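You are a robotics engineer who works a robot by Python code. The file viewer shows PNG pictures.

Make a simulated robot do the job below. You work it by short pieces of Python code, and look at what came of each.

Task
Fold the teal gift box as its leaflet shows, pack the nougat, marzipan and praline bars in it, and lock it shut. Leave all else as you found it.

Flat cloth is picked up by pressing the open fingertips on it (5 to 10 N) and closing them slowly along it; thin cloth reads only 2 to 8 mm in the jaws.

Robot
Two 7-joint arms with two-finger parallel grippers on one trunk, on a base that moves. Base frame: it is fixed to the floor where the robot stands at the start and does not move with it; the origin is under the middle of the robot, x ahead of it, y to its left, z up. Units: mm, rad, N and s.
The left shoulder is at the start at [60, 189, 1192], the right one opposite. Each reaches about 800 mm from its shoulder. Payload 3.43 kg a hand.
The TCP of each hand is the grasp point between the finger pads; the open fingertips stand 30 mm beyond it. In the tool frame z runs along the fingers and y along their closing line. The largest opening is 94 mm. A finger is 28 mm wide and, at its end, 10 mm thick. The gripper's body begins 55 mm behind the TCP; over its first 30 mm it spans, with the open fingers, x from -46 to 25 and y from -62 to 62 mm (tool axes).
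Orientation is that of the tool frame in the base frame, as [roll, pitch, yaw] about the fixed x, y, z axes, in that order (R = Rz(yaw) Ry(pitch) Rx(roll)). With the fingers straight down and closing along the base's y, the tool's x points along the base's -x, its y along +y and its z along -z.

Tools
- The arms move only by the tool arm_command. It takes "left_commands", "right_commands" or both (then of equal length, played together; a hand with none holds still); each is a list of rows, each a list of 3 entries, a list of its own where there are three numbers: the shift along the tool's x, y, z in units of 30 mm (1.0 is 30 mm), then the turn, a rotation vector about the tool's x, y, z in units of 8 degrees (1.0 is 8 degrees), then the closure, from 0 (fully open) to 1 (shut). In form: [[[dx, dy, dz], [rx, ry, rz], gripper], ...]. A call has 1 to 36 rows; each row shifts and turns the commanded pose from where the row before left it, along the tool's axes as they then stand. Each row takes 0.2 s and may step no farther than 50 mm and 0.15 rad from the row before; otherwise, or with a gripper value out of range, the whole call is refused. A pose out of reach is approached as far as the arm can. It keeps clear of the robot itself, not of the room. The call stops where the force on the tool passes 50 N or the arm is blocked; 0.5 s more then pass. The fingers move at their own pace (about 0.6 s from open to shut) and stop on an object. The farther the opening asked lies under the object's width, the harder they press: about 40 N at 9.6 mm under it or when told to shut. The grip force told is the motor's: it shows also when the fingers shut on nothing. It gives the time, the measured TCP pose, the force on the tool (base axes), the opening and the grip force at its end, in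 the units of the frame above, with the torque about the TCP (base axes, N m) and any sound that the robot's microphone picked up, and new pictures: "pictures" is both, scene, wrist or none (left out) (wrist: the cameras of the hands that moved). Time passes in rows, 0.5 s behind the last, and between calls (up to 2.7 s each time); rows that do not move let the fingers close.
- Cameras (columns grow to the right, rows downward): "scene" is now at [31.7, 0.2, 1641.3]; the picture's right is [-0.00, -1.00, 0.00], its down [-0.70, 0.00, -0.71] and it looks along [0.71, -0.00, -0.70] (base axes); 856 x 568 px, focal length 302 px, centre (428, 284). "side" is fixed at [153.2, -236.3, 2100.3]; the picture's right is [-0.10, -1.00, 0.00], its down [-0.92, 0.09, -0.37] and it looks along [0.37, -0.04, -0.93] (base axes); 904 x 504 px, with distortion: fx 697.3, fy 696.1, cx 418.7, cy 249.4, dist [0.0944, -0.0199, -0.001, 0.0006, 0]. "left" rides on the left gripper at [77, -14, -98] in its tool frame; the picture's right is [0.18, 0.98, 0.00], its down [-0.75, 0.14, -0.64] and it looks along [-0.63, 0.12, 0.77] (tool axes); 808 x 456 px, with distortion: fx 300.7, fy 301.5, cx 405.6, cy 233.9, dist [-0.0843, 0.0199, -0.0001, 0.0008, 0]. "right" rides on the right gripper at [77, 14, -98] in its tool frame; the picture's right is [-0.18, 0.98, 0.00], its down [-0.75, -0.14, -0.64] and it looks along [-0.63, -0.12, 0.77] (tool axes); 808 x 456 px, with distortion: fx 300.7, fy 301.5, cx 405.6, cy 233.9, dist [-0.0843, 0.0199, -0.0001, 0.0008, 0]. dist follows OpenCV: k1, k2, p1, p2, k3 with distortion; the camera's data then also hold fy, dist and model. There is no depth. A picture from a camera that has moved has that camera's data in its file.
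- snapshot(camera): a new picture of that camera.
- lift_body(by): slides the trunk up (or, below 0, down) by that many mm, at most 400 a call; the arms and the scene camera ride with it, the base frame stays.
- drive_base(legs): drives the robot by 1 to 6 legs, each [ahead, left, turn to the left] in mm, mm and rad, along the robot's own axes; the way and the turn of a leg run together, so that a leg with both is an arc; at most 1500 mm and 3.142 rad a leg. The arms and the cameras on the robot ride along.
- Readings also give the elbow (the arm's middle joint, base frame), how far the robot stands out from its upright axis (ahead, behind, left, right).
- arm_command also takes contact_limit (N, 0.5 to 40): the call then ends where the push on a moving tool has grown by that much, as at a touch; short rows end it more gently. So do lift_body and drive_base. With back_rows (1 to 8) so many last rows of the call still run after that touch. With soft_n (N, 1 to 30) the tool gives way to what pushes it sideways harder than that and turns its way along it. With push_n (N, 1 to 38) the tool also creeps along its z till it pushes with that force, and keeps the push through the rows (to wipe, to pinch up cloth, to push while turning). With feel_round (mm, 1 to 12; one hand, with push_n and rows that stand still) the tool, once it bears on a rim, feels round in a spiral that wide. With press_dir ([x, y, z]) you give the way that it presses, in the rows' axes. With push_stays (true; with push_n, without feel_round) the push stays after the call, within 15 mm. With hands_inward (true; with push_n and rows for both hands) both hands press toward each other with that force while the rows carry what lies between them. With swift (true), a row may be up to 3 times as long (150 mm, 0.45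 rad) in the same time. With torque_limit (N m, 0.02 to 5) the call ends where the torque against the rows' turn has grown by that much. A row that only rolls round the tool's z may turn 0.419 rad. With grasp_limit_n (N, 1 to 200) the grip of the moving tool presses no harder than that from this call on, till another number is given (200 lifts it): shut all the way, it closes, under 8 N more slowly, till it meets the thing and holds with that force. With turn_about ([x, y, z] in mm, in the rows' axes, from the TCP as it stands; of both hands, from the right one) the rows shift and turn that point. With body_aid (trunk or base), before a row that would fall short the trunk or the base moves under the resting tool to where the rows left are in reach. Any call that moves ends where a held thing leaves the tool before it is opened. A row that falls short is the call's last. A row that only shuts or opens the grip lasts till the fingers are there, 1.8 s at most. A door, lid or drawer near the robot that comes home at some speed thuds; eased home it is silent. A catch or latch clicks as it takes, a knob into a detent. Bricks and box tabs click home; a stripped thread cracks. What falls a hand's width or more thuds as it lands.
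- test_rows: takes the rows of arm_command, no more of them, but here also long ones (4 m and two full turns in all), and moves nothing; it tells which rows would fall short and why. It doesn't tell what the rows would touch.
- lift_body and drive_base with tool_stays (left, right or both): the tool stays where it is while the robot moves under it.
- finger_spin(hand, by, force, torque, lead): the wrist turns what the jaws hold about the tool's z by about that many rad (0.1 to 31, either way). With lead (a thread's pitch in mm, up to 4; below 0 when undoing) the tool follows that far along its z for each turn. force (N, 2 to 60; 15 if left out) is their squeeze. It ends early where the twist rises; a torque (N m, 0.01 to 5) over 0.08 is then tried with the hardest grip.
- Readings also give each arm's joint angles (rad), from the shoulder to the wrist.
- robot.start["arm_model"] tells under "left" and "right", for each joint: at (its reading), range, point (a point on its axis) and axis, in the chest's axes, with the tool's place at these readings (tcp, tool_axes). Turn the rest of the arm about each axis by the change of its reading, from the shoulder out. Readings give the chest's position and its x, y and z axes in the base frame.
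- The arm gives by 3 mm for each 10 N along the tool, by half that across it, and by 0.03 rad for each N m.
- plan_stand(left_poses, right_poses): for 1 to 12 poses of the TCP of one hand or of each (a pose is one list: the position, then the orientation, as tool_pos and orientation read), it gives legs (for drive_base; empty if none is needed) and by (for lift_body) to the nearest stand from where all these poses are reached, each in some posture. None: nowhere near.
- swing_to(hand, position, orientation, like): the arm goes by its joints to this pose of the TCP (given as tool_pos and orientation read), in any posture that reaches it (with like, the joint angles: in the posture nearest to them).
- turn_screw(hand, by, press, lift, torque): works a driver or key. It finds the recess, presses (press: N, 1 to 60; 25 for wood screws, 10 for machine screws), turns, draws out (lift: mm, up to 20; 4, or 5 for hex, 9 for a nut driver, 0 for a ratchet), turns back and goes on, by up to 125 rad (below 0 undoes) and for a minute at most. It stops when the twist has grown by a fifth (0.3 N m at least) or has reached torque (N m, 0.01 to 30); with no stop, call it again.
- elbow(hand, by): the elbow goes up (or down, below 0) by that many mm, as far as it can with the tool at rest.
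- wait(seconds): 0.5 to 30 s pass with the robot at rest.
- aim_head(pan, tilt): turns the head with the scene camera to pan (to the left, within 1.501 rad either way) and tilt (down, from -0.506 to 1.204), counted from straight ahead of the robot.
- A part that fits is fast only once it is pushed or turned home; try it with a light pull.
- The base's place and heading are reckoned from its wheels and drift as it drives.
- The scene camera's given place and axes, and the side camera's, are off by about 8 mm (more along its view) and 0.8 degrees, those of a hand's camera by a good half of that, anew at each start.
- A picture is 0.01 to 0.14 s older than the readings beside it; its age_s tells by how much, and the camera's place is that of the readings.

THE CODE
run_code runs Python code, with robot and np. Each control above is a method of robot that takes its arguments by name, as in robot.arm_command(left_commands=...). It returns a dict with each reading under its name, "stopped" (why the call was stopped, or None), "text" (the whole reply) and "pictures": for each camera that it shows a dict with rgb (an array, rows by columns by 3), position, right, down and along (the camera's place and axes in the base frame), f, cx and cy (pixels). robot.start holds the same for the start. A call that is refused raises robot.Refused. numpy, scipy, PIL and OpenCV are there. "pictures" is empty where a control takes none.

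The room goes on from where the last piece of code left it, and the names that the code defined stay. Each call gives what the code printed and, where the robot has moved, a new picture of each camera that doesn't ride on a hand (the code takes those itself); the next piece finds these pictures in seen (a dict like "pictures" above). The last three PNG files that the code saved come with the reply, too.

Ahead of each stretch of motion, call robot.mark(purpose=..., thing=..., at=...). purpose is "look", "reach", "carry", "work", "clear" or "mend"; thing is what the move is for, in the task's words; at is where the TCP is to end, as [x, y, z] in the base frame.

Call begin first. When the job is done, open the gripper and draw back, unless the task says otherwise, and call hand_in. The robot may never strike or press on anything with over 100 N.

Request:
begin()

```text
The code runs in /workdir/runs/start0.
time: 0.0
left_tool_pos: [383.3, 156.6, 1007.8]
left_orientation: [3.141, 0.001, -3.141]
left_force: [0.3, -0.7, 0.0]
left_wrist_torque: [0.01, 0.0, 0.02]
left_gripper_width: 94.1
left_grasp_force: 0.1
left_joint angles: [-0.099, 0.298, 0.407, 1.995, 0.002, 0.442, 0.098]
left_elbow: [235.8, 171.2, 1441.8]
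right_tool_pos: [331.7, -111.7, 920.6]
right_orientation: [-3.14, 0.0, 3.141]
right_force: [0.8, -0.1, 0.6]
right_wrist_torque: [0.03, 0.01, 0.01]
right_gripper_width: 93.8
right_grasp_force: 0.0
right_joint angles: [-0.278, 0.435, 0.574, 2.033, 0.0, 0.099, 0.279]
right_elbow: [269.2, -129.7, 1392.1]
trunk travel left (down, up): [-764.0, 226.0]
robot x, y, heading: [1.3, 3.0, 0.001]
stands out: [429.0, 230.0, 261.0, 270.0]
chest position: [0.6, -1.1, 1190.7]
chest axes: [[1.0, 0.0, -0.0014], [0.0, 1.0, -0.0002], [0.0014, 0.0002, 1.0]]
head pan, tilt: [0.0, 0.773]
at 0 s; pictures: scene, side
```

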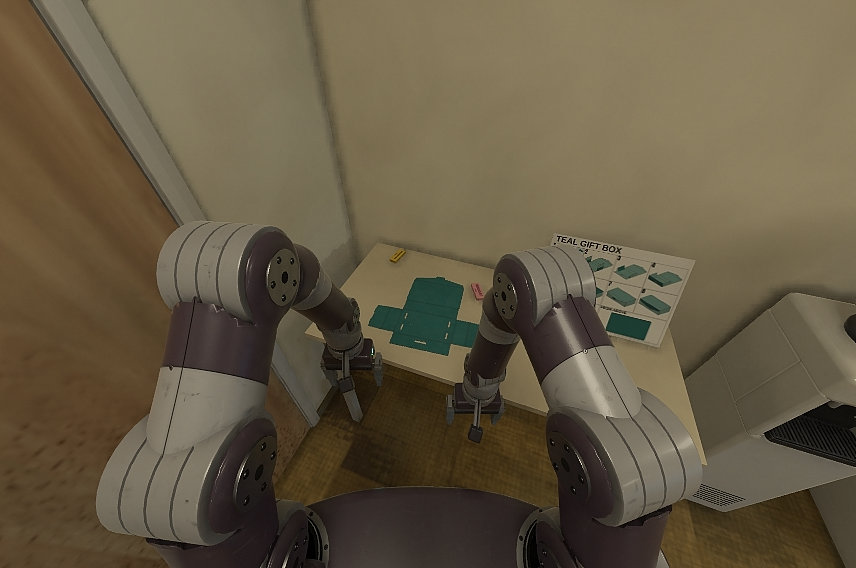

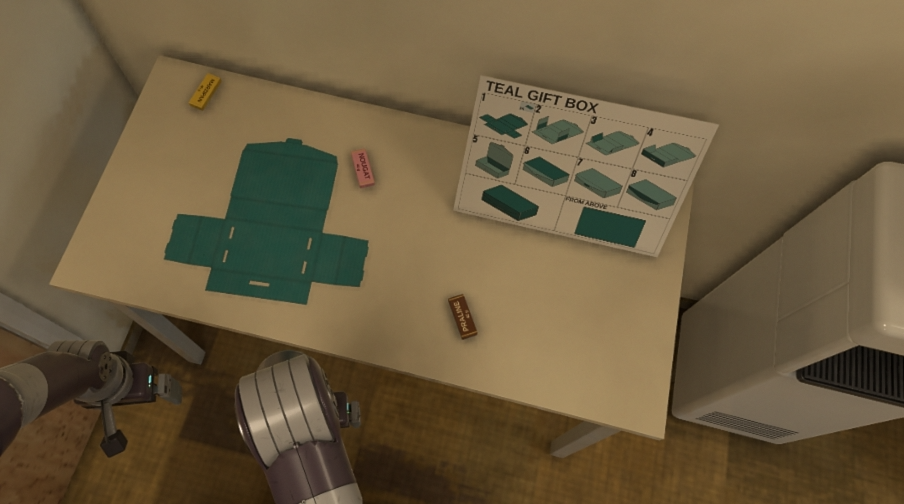

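```python
import cv2, json
from PIL import Image
print(robot.start.keys())
for k,v in robot.start.items():
    if k not in ('pictures','text'): print(k, v)
for k,p in robot.start['pictures'].items():
    print(k,{a:b for a,b in p.items() if a!='rgb'})
def crop(p,x0,y0,x1,y1,s,name):
    im=p['rgb'] if isinstance(p,dict) else p
    c=cv2.resize(im[y0:y1,x0:x1],None,fx=s,fy=s,interpolation=cv2.INTER_CUBIC)
    Image.fromarray(c).save(name)
P=robot.start['pictures']
crop(P['side'],440,60,730,270,5,'leaf.png')
crop(P['side'],140,120,400,320,5,'blank.png')
crop(P['scene'],540,220,710,360,7,'leaf2.png')
```

```text
dict_keys(['stopped', 'text', 'time', 'left_tool_pos', 'left_orientation', 'left_force', 'left_wrist_torque', 'left_gripper_width', 'left_grasp_force', 'left_joint angles', 'left_elbow', 'right_tool_pos', 'right_orientation', 'right_force', 'right_wrist_torque', 'right_gripper_width', 'right_grasp_force', 'right_joint angles', 'right_elbow', 'trunk travel left (down, up)', 'robot x, y, heading', 'stands out', 'chest position', 'chest axes', 'head pan, tilt', 'pictures', 'arm_model'])
stopped None
time 0.0
left_tool_pos [383.3, 156.6, 1007.8]
left_orientation [3.141, 0.001, -3.141]
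left_force [0.3, -0.7, 0.0]
left_wrist_torque [0.01, 0.0, 0.02]
left_gripper_width 94.1
left_grasp_force 0.1
left_joint angles [-0.099, 0.298, 0.407, 1.995, 0.002, 0.442, 0.098]
left_elbow [235.8, 171.2, 1441.8]
right_tool_pos [331.7, -111.7, 920.6]
right_orientation [-3.14, 0.0, 3.141]
right_force [0.8, -0.1, 0.6]
right_wrist_torque [0.03, 0.01, 0.01]
right_gripper_width 93.8
right_grasp_force 0.0
right_joint angles [-0.278, 0.435, 0.574, 2.033, 0.0, 0.099, 0.279]
right_elbow [269.2, -129.7, 1392.1]
trunk travel left (down, up) [-764.0, 226.0]
robot x, y, heading [1.3, 3.0, 0.001]
stands out [429.0, 230.0, 261.0, 270.0]
chest position [0.6, -1.1, 1190.7]
chest axes [[1.0, 0.0, -0.0014], [0.0, 1.0, -0.0002], [0.0014, 0.0002, 1.0]]
head pan, tilt [0.0, 0.773]
arm_model {'left': {'at': [-0.09879, 0.29793, 0.40579, 1.99561, 0.00122, 0.44087, 0.09739], 'range': [[-2.25147, 2.25147], [-0.31416, 2.70526], [-0.45379, 1.65806], [0.03491, 2.56563], [-2.86234, 2.86234], [-2.00713, 0.95993], [-3.00197, 3.00197]], 'point': [[58.4, 188.6, -99.5], [58.3, 188.6, 0.5], [104.5, 184.0, 152.3], [232.9, 171.3, 251.1], [301.0, 164.5, 187.8], [379.6, 156.8, 21.7], [379.8, 156.8, -48.3]], 'axis': [[-0.0014, -0.0002, 1.0], [0.0985, 0.9951, 0.0003], [0.0985, 0.9951, 0.0003], [0.0985, 0.9951, 0.0003], [-0.4272, 0.042, 0.9032], [0.0974, 0.9952, -0.0002], [-0.0028, 0.0005, 1.0]], 'slides': [False, False, False, False, False, False, False], 'tcp': [380.2, 156.7, -183.3], 'tool_axes': [[-1.0, 0.0003, -0.0028], [0.0003, 1.0, -0.0005], [0.0028, -0.0005, -1.0]]}, 'right': {'at': [-0.27768, 0.43406, 0.57369, 2.03348, -0.00087, 0.10001, 0.27838], 'range': [[-2.25147, 2.25147], [-0.31416, 2.70526], [-0.45379, 1.65806], [0.03491, 2.56563], [-2.86234, 2.86234], [-2.00713, 0.95993], [-3.00197, 3.00197]], 'point':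 [[58.4, -189.0, -99.5], [58.3, -189.0, 0.5], [122.3, -170.8, 144.6], [269.2, -128.9, 200.2], [310.8, -117.0, 117.6], [328.8, -112.0, -65.4], [328.9, -112.0, -135.4]], 'axis': [[0.0014, 0.0002, -1.0], [-0.2741, 0.9617, -0.0002], [-0.2741, 0.9617, -0.0002], [-0.2741, 0.9617, -0.0002], [0.0977, 0.0276, -0.9948], [-0.2749, 0.9615, -0.0003], [0.0017, 0.0002, -1.0]], 'slides': [False, False, False, False, False, False, False], 'tcp': [329.1, -111.9, -270.4], 'tool_axes': [[-1.0, 0.0, -0.0017], [0.0, 1.0, 0.0002], [0.0017, 0.0002, -1.0]]}}
scene {'position': array([3.1700e+01, 2.0000e-01, 1.6413e+03]), 'right': array([-8.e-04, -1.e+00,  2.e-04]), 'down': array([-6.996e-01,  4.000e-04, -7.146e-01]), 'along': array([ 7.146e-01, -7.000e-04, -6.996e-01]), 'f': 302.3, 'cx': 428.0, 'cy': 284.0, 'age_s': 0.086}
right {'position': array([ 254.9,  -97.8, 1018.7]), 'right': array([1.828e-01, 9.831e-01, 9.000e-04]), 'down': array([ 0.7551, -0.141 ,  0.6403]), 'along': array([ 0.6297, -0.1164, -0.7681]), 'f': 300.7, 'cx': 405.6, 'cy': 233.9, 'fy': 301.5, 'dist': array([-0.0843,  0.0199, -0.0001,  0.0008,  0.    ]), 'model': 'radial', 'age_s': 0.071}
left {'position': array([ 307.7,  143.3, 1104.4]), 'right': array([-0.185 ,  0.9828, -0.001 ]), 'down': array([0.7537, 0.1426, 0.6415]), 'along': array([ 0.6306,  0.1179, -0.767 ]), 'f': 300.7, 'cx': 405.6, 'cy': 233.9, 'fy': 301.5, 'dist': array([-0.0843,  0.0199, -0.0001,  0.0008,  0.    ]), 'model': 'radial', 'age_s': 0.077}
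side {'position': array([ 153.2, -236.3, 2100.3]), 'right': array([-0.0976, -0.9952,  0.    ]), 'down': array([-0.923 ,  0.0905, -0.3739]), 'along': array([ 0.3722, -0.0365, -0.9274]), 'f': 697.3, 'cx': 418.7, 'cy': 249.4, 'fy': 696.1, 'dist': array([ 0.0944, -0.0199, -0.001 ,  0.0006,  0.    ]), 'model': 'radial', 'age_s': 0.066}
at 0 s; pictures: leaf.png, blank.png, leaf2.png
```

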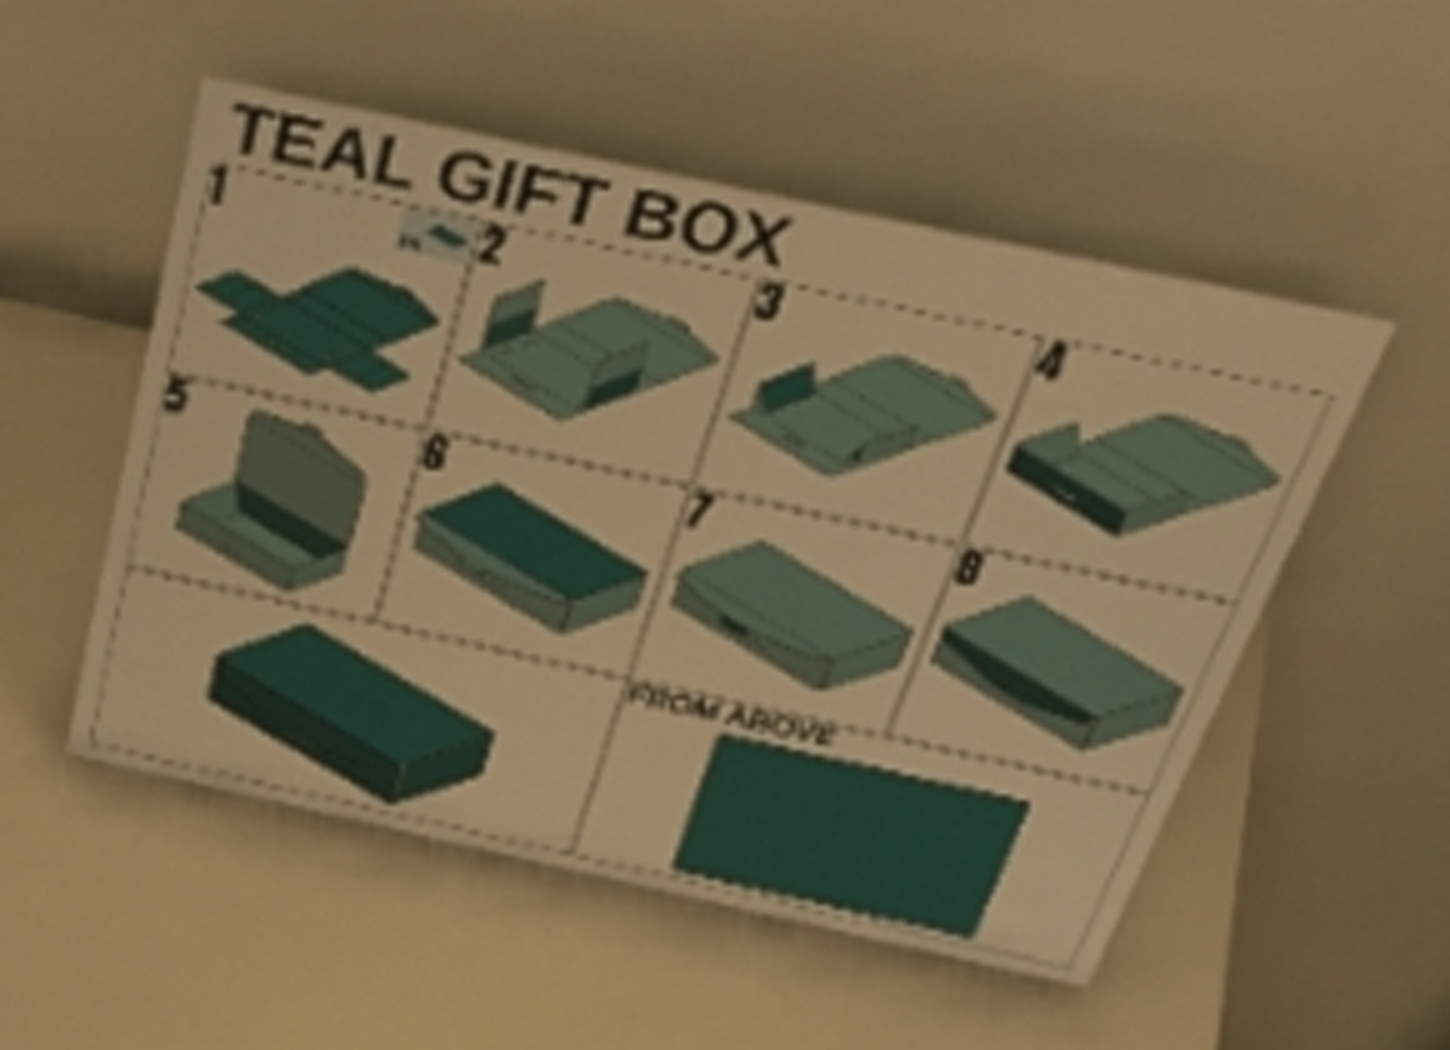

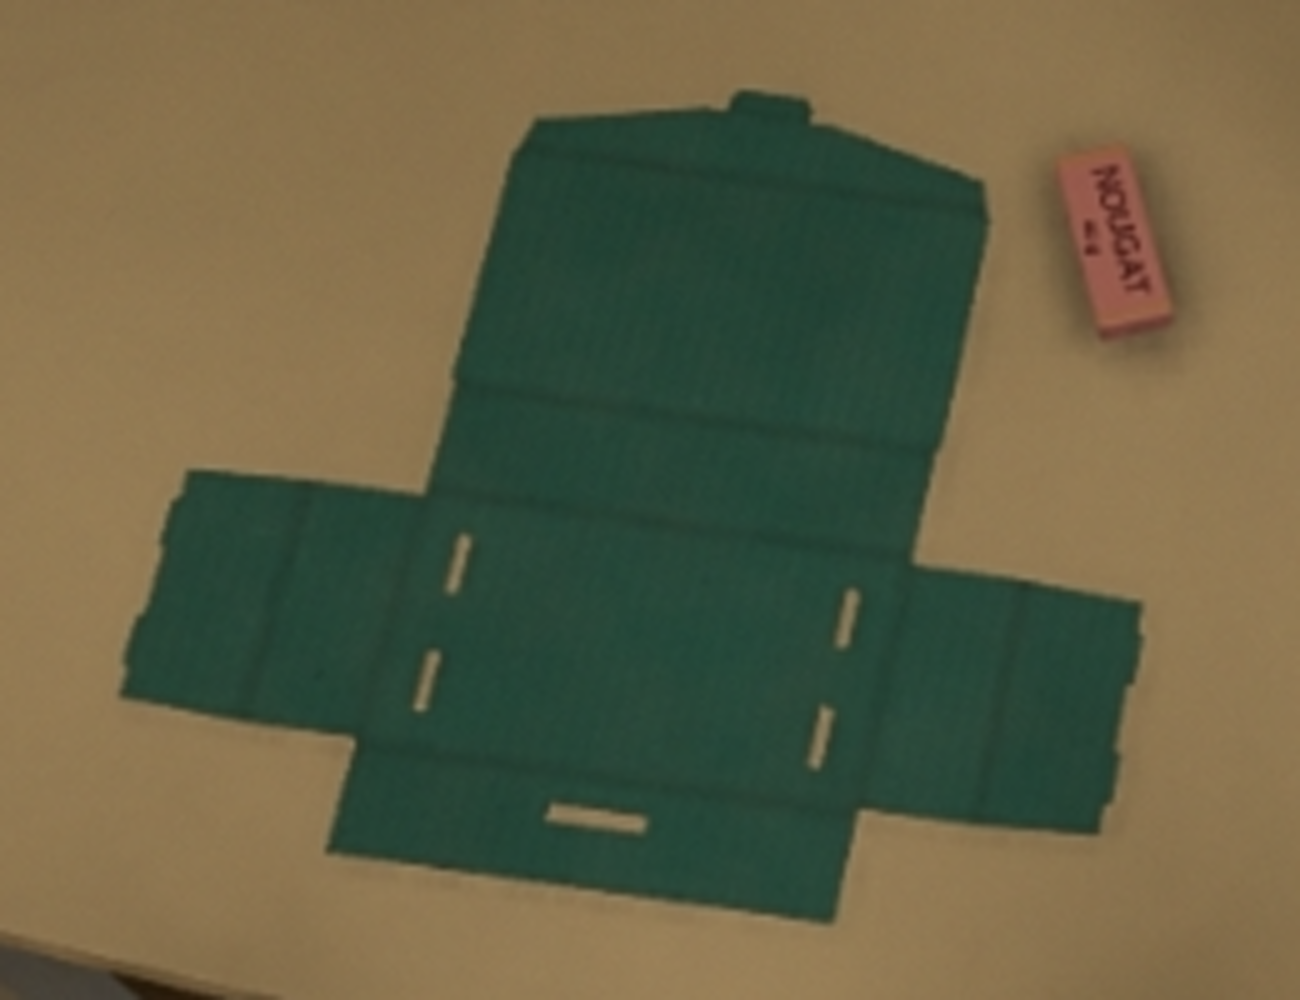

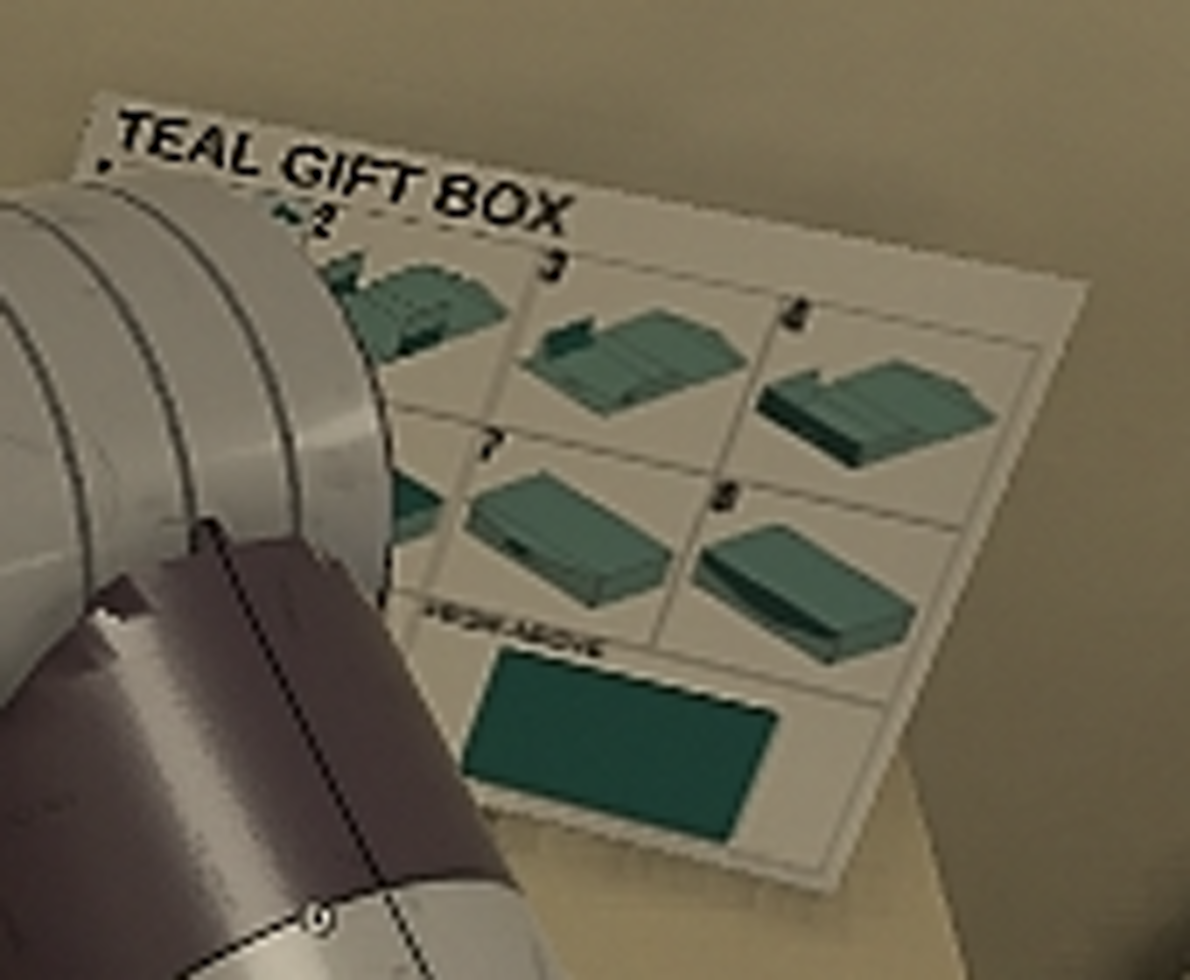

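```python
def snap(cam,n=1):
    ims=[]
    for i in range(n):
        r=robot.snapshot(camera=cam)
        p=r['pictures'][cam]
        ims.append(p['rgb'].astype(np.float32))
    p=dict(p); p['avg']=np.mean(ims,0); p['rgb']=np.clip(p['avg']+0.5,0,255).astype(np.uint8)
    return p
S0=snap('side',8); C0=snap('scene',6); L0=snap('left',3); R0=snap('right',3)
def crop(p,x0,y0,x1,y1,s,name,gain=1.0,gamma=1.0):
    im=p.get('avg',p['rgb']) if isinstance(p,dict) else p
    c=cv2.resize(im[y0:y1,x0:x1].astype(np.float32),None,fx=s,fy=s,interpolation=cv2.INTER_CUBIC)
    c=np.clip(c*gain/255,0,1)**gamma*255
    Image.fromarray(c.astype(np.uint8)).save(name)
crop(L0,0,0,808,456,2,'l.png',1.3)
crop(R0,0,0,808,456,2,'r.png',1.3)
crop(S0,465,85,625,205,10,'leaf.png',1.5)
```

```text
at 0 s; pictures: l.png, r.png, leaf.png
```

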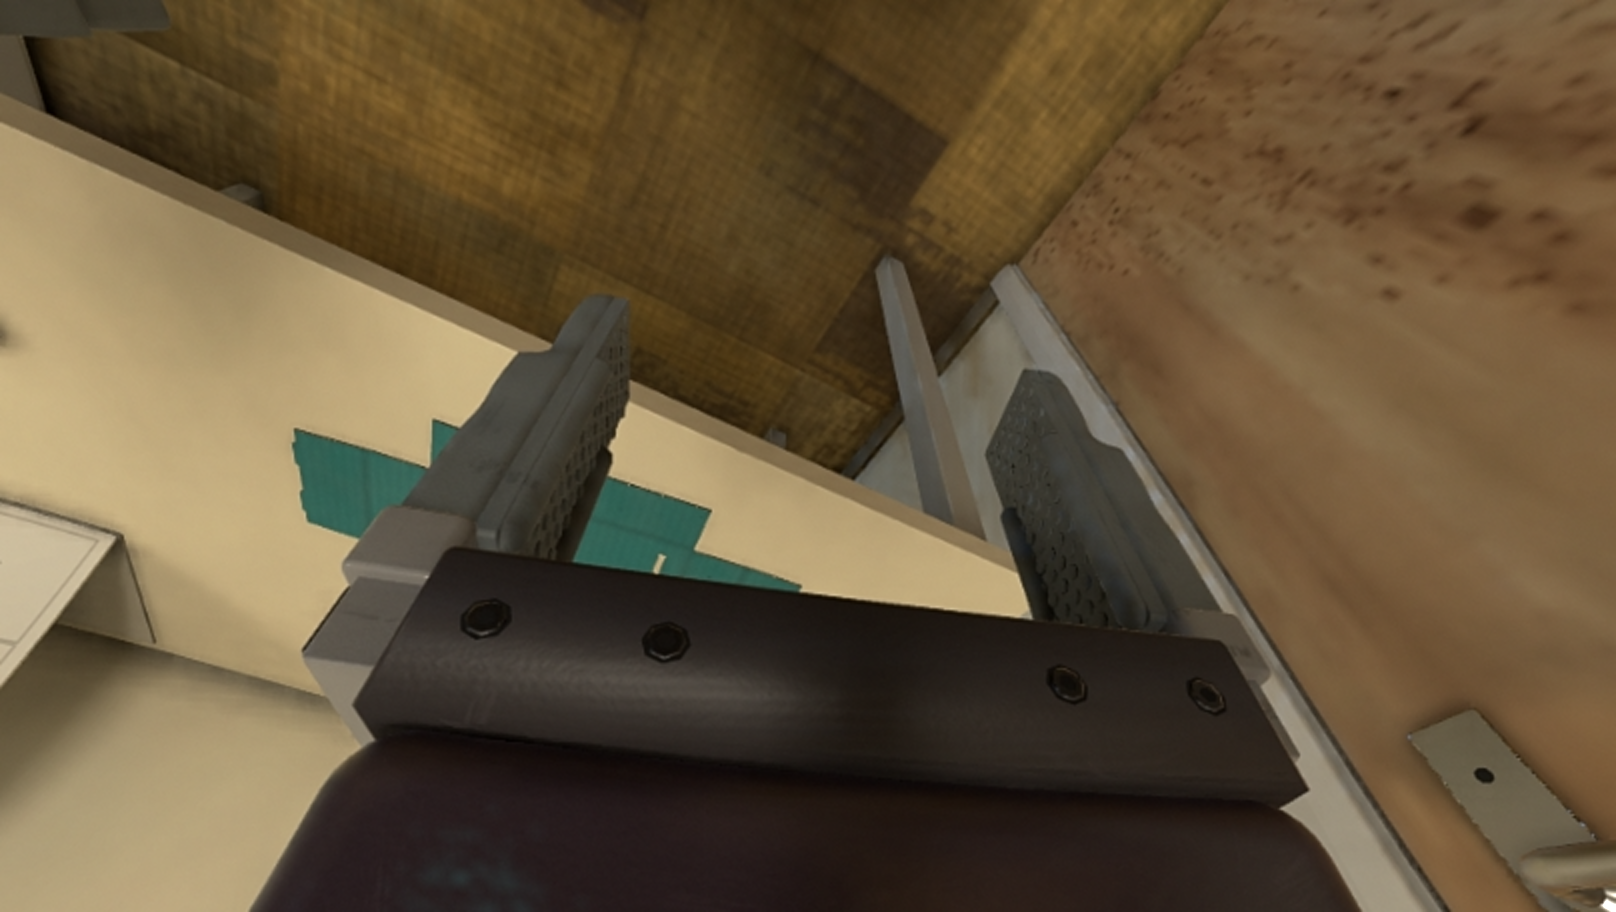

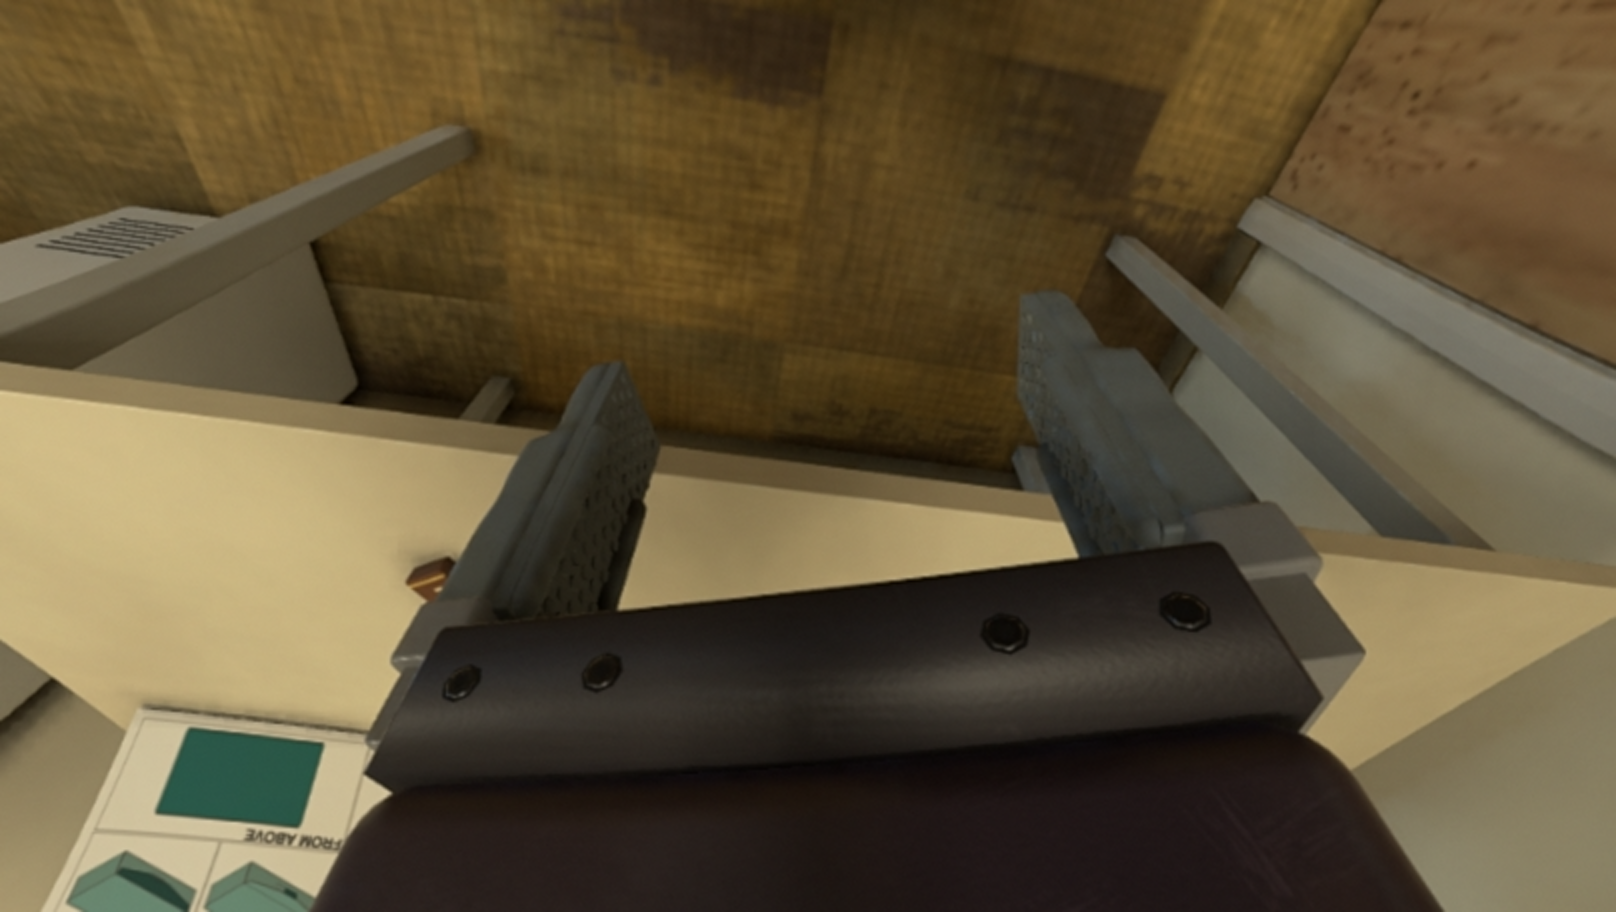

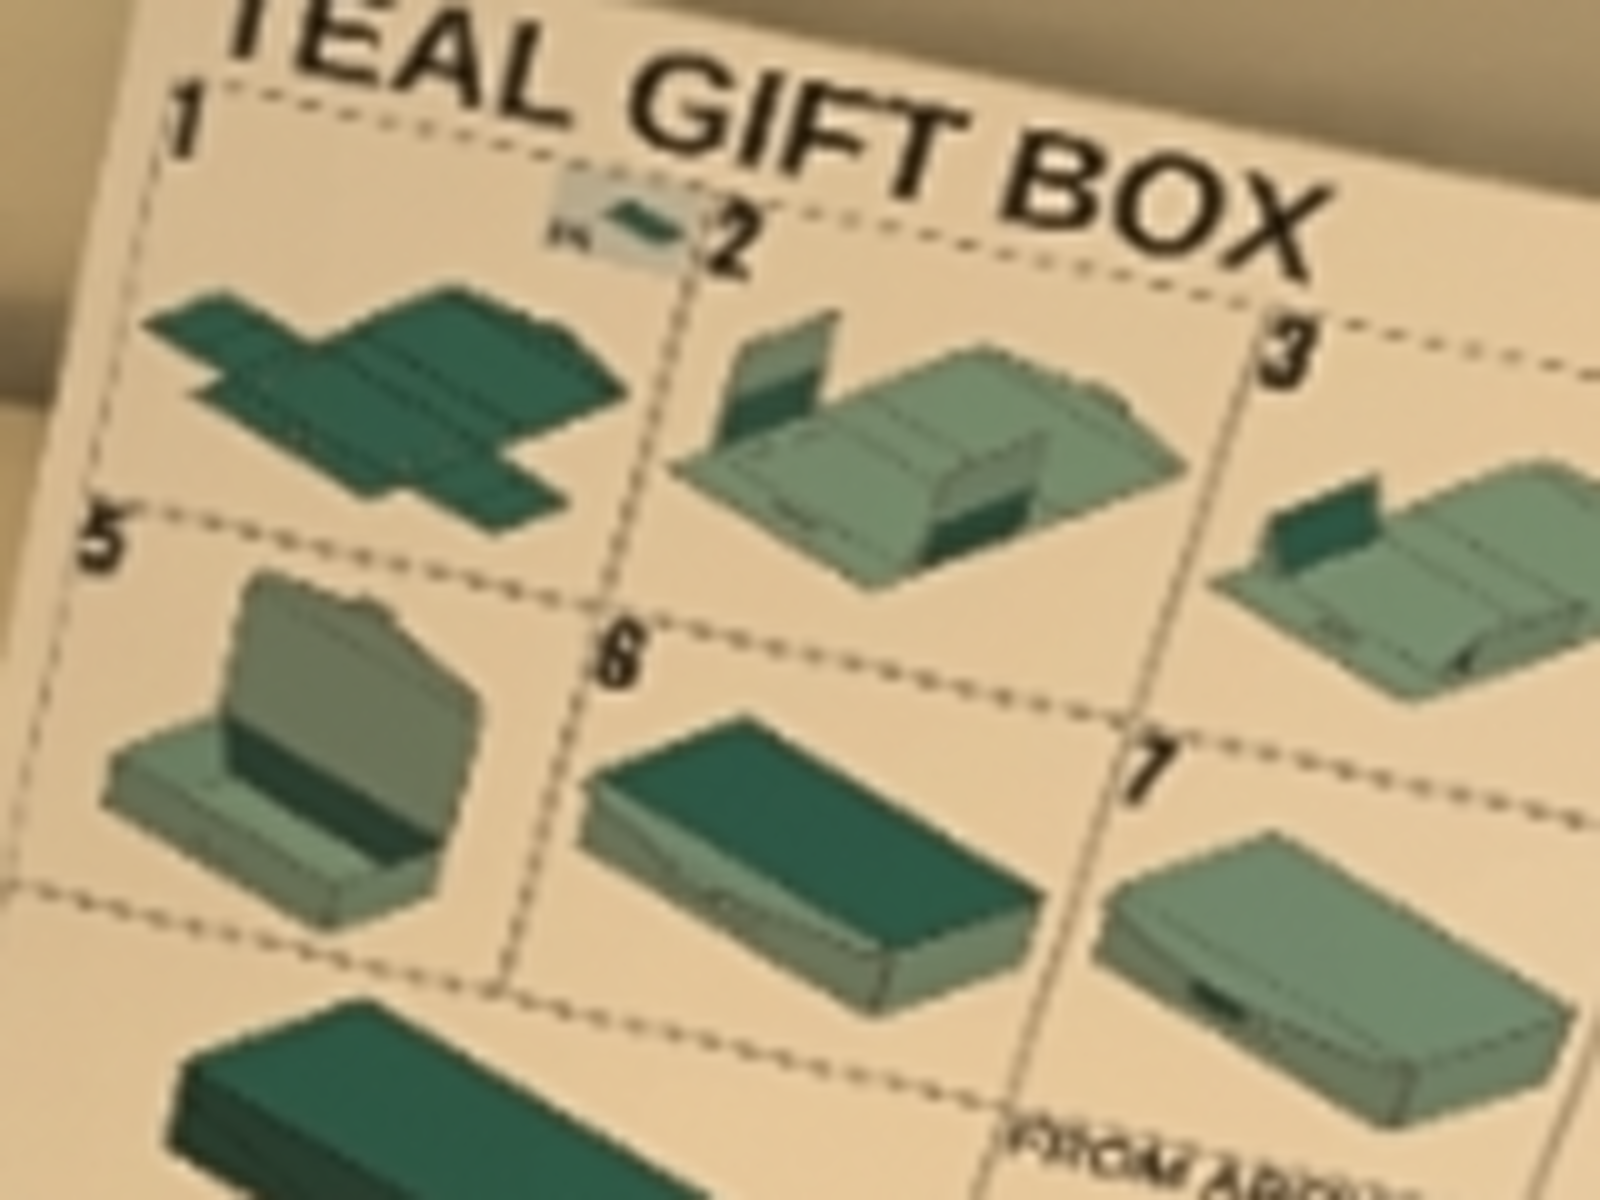

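```python
crop(S0,560,115,720,235,10,'leaf.png',1.5)
crop(S0,150,125,390,315,6,'blank.png',2.0)
crop(C0,350,235,510,365,9,'sc.png',1.6)
```

```text
at 0 s; pictures: leaf.png, blank.png, sc.png
```

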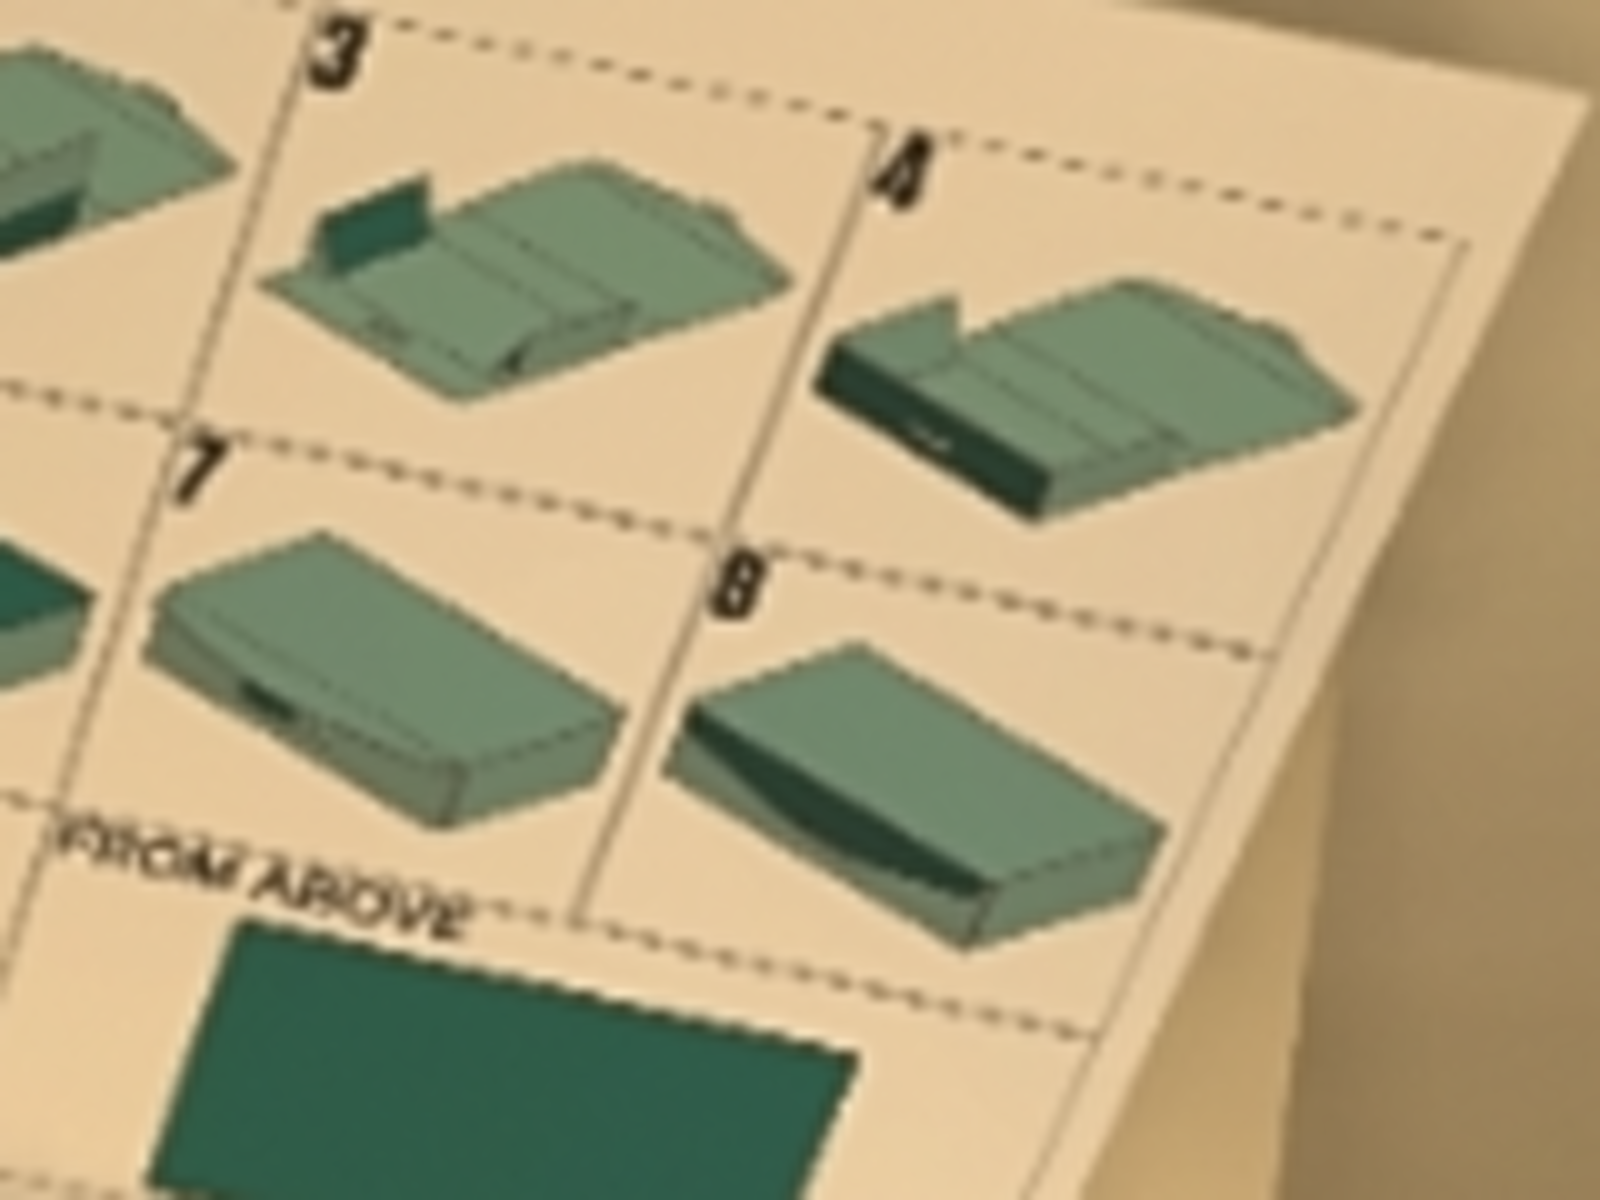

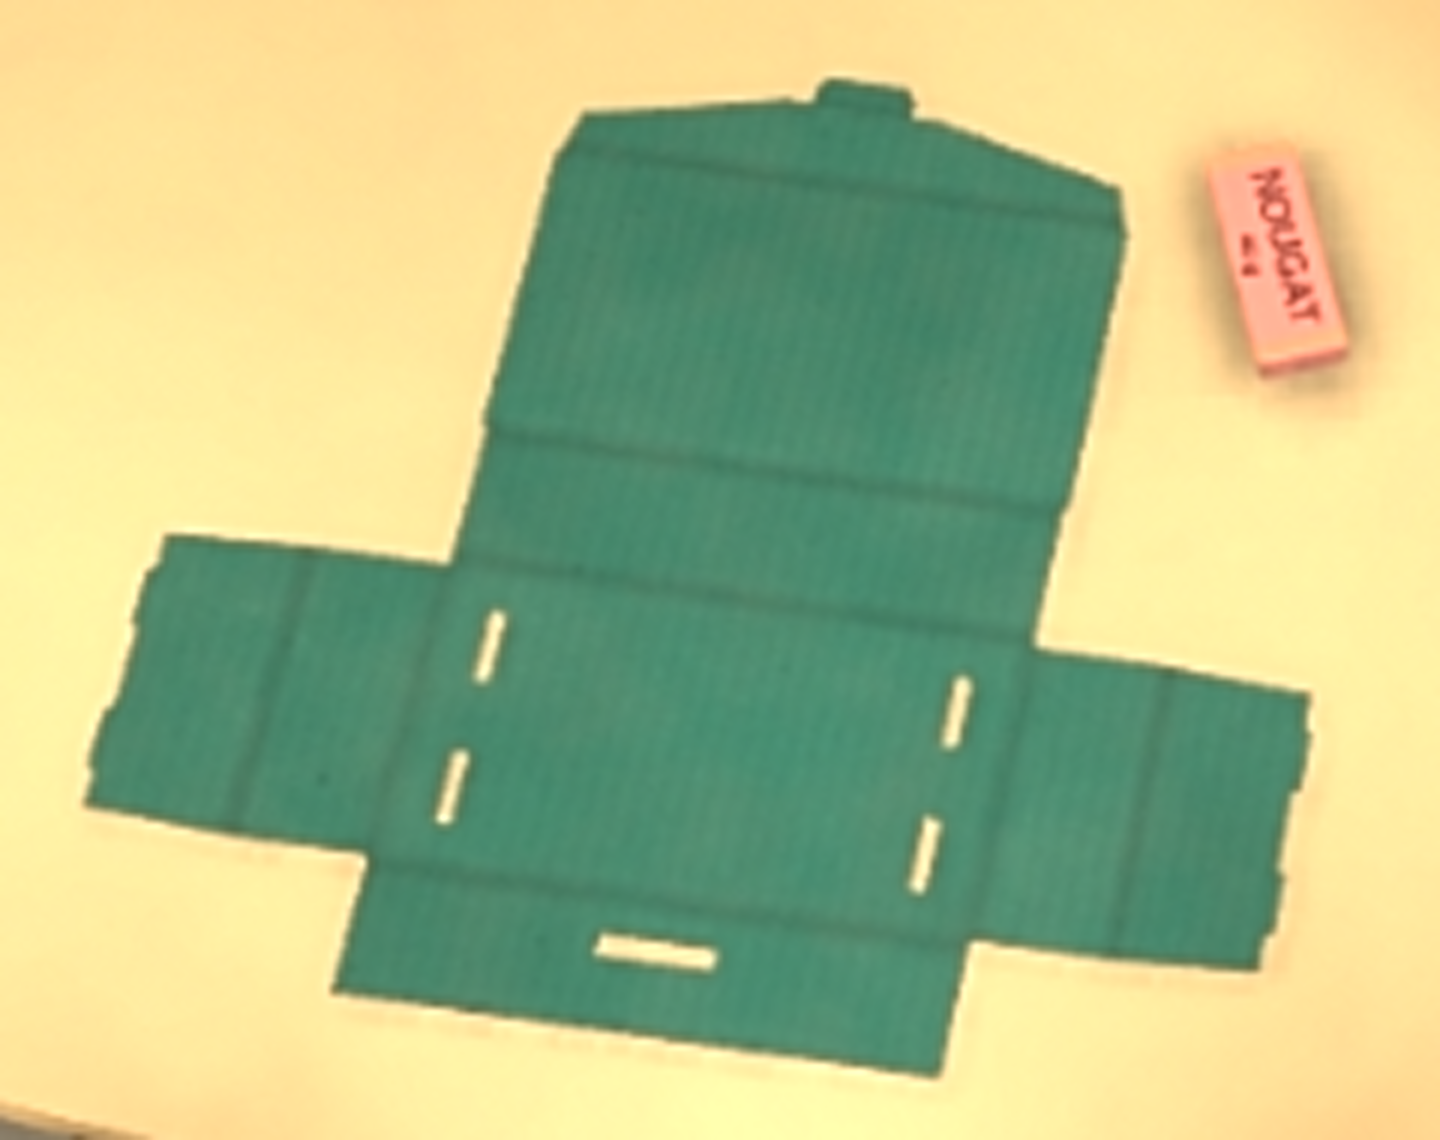

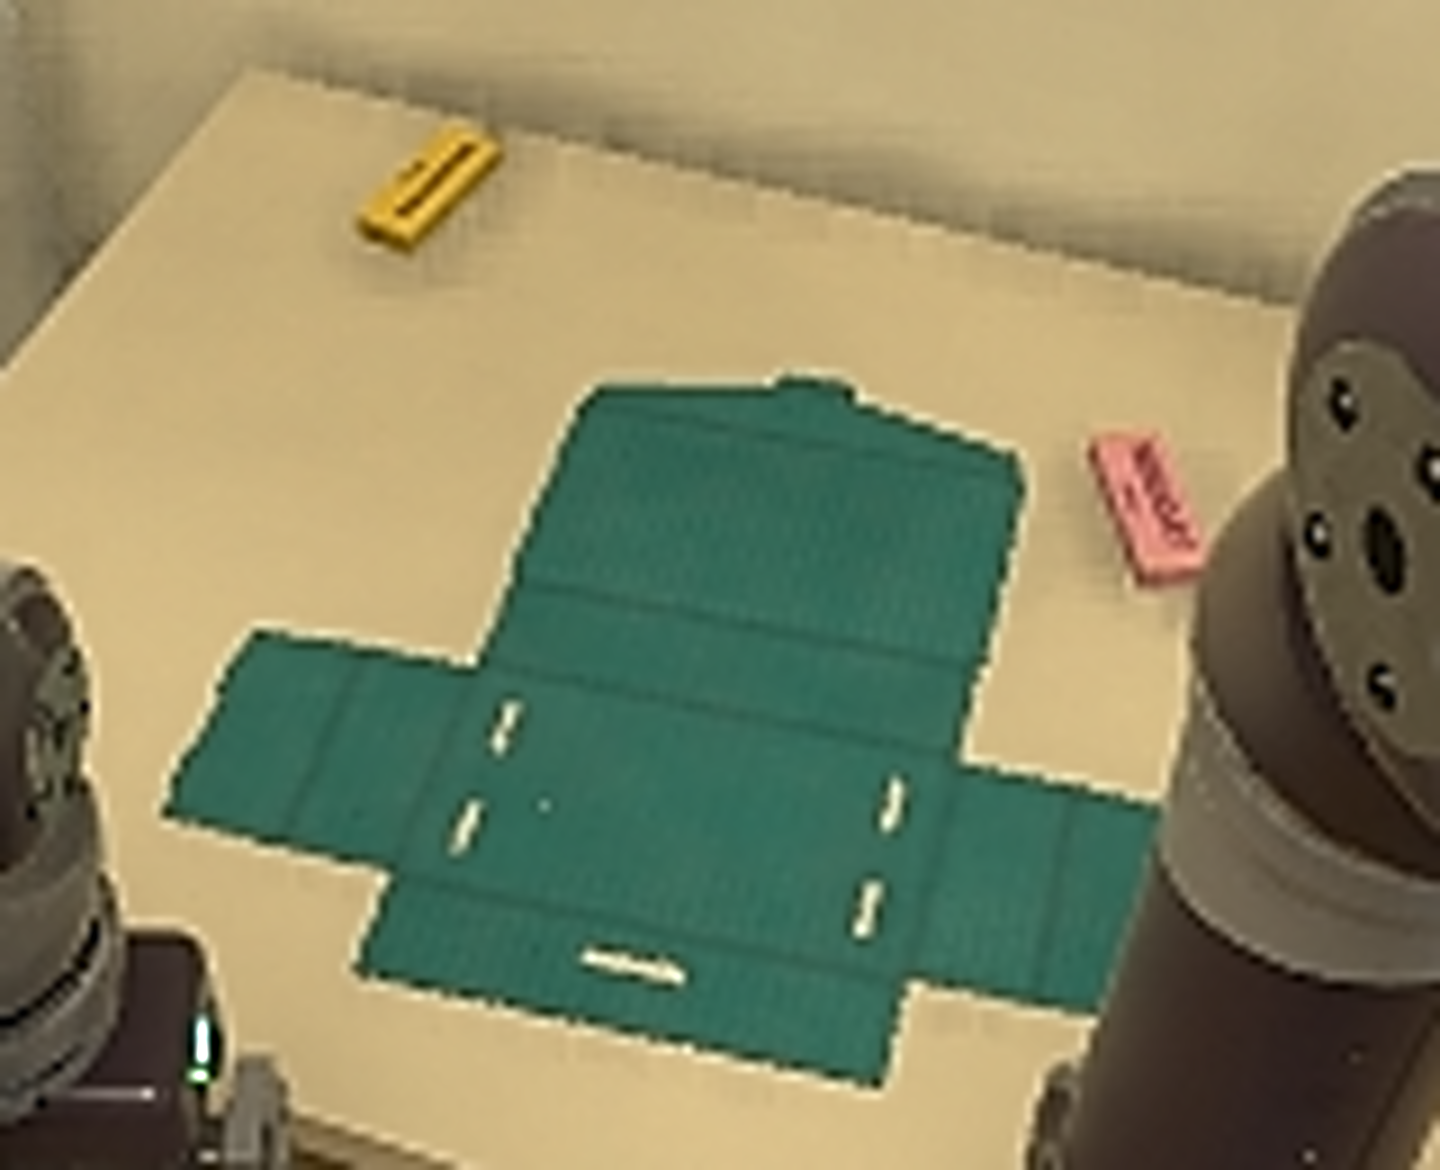

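```python
from scipy.spatial.transform import Rotation as Rot
from scipy.optimize import least_squares
np.set_printoptions(precision=2,suppress=True,linewidth=160)
def Kof(p): return np.array([[p['f'],0,p['cx']],[0,p.get('fy',p['f']),p['cy']],[0,0,1.]])
def Rof(p):
    M=np.array([p['right'],p['down'],p['along']],float).T
    u,s,vt=np.linalg.svd(M); return u@vt
def ray(p,uv):
    d=np.array(p.get('dist',np.zeros(5)),float)
    n=cv2.undistortPointsIter(np.array([[uv]],float),Kof(p),d,None,None,(3,50,1e-9))[0,0]
    v=Rof(p)@np.array([n[0],n[1],1.]); return np.array(p['position'],float),v/np.linalg.norm(v)
def proj(p,X):
    X=np.atleast_2d(np.array(X,float)); Y=(X-p['position'])@Rof(p)
    d=np.array(p.get('dist',np.zeros(5)),float)
    uv,_=cv2.projectPoints(Y,np.zeros(3),np.zeros(3),Kof(p),d); return uv[:,0]
def onz(p,uv,z):
    o,v=ray(p,uv); return o+v*(z-o[2])/v[2]
def tri(obs):
    A=np.zeros((3,3));b=np.zeros(3);rs=[ray(p,uv) for p,uv in obs]
    for o,v in rs:
        M=np.eye(3)-np.outer(v,v);A+=M;b+=M@o
    X=np.linalg.solve(A,b)
    return X,[round(float(np.linalg.norm(np.cross(X-o,v))),1) for o,v in rs]
sd=lambda u,v:(150+u/6-.5,125+v/6-.5)
sc=lambda u,v:(350+u/9,235+v/9)
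hl=lambda u,v:(u/2-.5,v/2-.5)
pts={'FL':[(S0,sd(332,992)),(C0,sc(352,972)),(L0,hl(711,511))],
'FR':[(S0,sd(940,1079)),(C0,sc(882,1088)),(L0,hl(433,419))],
'RF':[(S0,sd(1259,970)),(L0,hl(295,429))],
'LF':[(S0,sd(83,805)),(C0,sc(160,815)),(L0,hl(801,586))],
'LB':[(S0,sd(166,534)),(C0,sc(255,630))],
'lidL':[(S0,sd(583,114)),(C0,sc(595,386))],
'lidR':[(S0,sd(1120,188)),(C0,sc(1018,453))],
'tabcorner':[(S0,(161,56)),(C0,sc(246,68))],
'leafBR':[(S0,(657,257)),(C0,(540+833/7,220+893/7)),(R0,hl(141,707))],
'leafBL':[(S0,(453,210.5)),(L0,hl(120,535))],
}
for k,o in pts.items(): print(k,tri(o))
```

```text
FL (array([630.61, 132.68, 781.04]), [10.1, 5.1, 6.7])
FR (array([577.93, -62.69, 785.11]), [10.0, 6.3, 3.9])
RF (array([ 607.66, -165.77,  786.2 ]), [6.2, 6.2])
LF (array([709.5 , 216.54, 775.13]), [9.5, 4.9, 7.8])
LB (array([816.08, 198.35, 763.7 ]), [6.7, 6.7])
lidL (array([973.11,  55.42, 760.57]), [6.3, 6.3])
lidR (array([ 915.24, -138.42,  774.28]), [7.2, 7.2])
tabcorner (array([1222.66,  247.95,  759.  ]), [3.0, 3.0])
leafBR (array([ 611.79, -768.46,  780.81]), [9.3, 8.4, 1.4])
leafBL (array([ 756.9 , -369.72,  784.46]), [4.5, 4.5])
at 0 s; pictures: none, as the robot has not moved
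```

```python
ZT=780
A=onz(S0,sd(332,992),ZT);B=onz(S0,sd(940,1079),ZT)
print(A,B,np.linalg.norm(A-B),np.degrees(np.arctan2(*(A-B)[[0,1]])))
for n,uv in dict(FL=(50,284),BL=(161,56),FR=(664,436)).items(): print(n,onz(S0,uv,ZT))
for n,uv in dict(marz=(205,90),noug=(362.5,167),pral=(462.5,316)).items(): print(n,onz(S0,uv,ZT+14))
def rect(p,O,ex,ey,xr,yr,s,name,gain=1.5,grid=None):
    # image right = ex, image up = ey
    xs=np.arange(xr[0],xr[1],1/s);ys=np.arange(yr[1],yr[0],-1/s)
    X,Y=np.meshgrid(xs,ys);W=O+X[...,None]*ex+Y[...,None]*ey
    Yc=(W-p['position'])@Rof(p); x=Yc[...,0]/Yc[...,2]; y=Yc[...,1]/Yc[...,2]
    d=np.array(p.get('dist',np.zeros(5)),float); r2=x*x+y*y; k=1+d[0]*r2+d[1]*r2*r2
    xd=x*k+2*d[2]*x*y+d[3]*(r2+2*x*x); yd=y*k+d[2]*(r2+2*y*y)+2*d[3]*x*y
    K=Kof(p); u=K[0,0]*xd+K[0,2]; v=K[1,1]*yd+K[1,2]; u[Yc[...,2]<=0]=-10
    im=cv2.remap(p.get('avg',p['rgb']).astype(np.float32),u.astype(np.float32),v.astype(np.float32),cv2.INTER_CUBIC)
    im=np.clip(im*gain,0,255).astype(np.uint8)
    if grid:
        for gx in range(int(np.ceil(xr[0]/grid))*grid,int(xr[1]),grid):
            c=int((gx-xr[0])*s);cv2.line(im,(c,0),(c,12),(255,0,0),1);cv2.putText(im,str(gx),(c+2,24),0,0.4,(255,0,0),1)
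            for gy in range(int(np.ceil(yr[0]/grid))*grid,int(yr[1]),grid):
                cv2.circle(im,(c,int((yr[1]-gy)*s)),1,(255,0,0),-1)
        for gy in range(int(np.ceil(yr[0]/grid))*grid,int(yr[1]),grid):
            c=int((yr[1]-gy)*s);cv2.line(im,(0,c),(12,c),(255,0,0),1);cv2.putText(im,str(gy),(14,c+4),0,0.4,(255,0,0),1)
    if name: Image.fromarray(im).save(name)
    return im
sl=[onz(S0,sd(*uv),ZT) for uv in [(490,646),(452,787),(957,711),(925,854)]]
O=np.mean(sl,0); ex=(sl[2]+sl[3]-sl[0]-sl[1]);ex/=np.linalg.norm(ex);ey=np.cross([0,0,1],ex)
print(O,ex,ey,np.degrees(np.arctan2(ey[1],ey[0])))
_=rect(S0,O,ex,ey,(-220,220),(-130,280),3,'rect.png',1.8,20)
_=rect(S0,np.array([0,0,ZT]),np.array([0,-1,0]),np.array([1,0,0]),(-600,1000),(100,1400),0.8,'rect2.png',1.5,100)
```

```text
[638.18 141.4  780.  ] [588.11 -55.78 780.  ] 203.4294403433572 14.24942231713079
FL [680.28 437.09 780.  ]
BL [1207.38  243.51  780.  ]
FR [ 275.4  -695.35  780.  ]
marz [1098.77  142.1   794.  ]
noug [ 876.45 -187.69  794.  ]
pral [ 529.99 -358.74  794.  ]
[713.16  18.36 780.  ] [-0.24 -0.97  0.  ] [ 0.97 -0.24  0.  ] -14.163501834480059
at 0 s; pictures: rect.png, rect2.png
```

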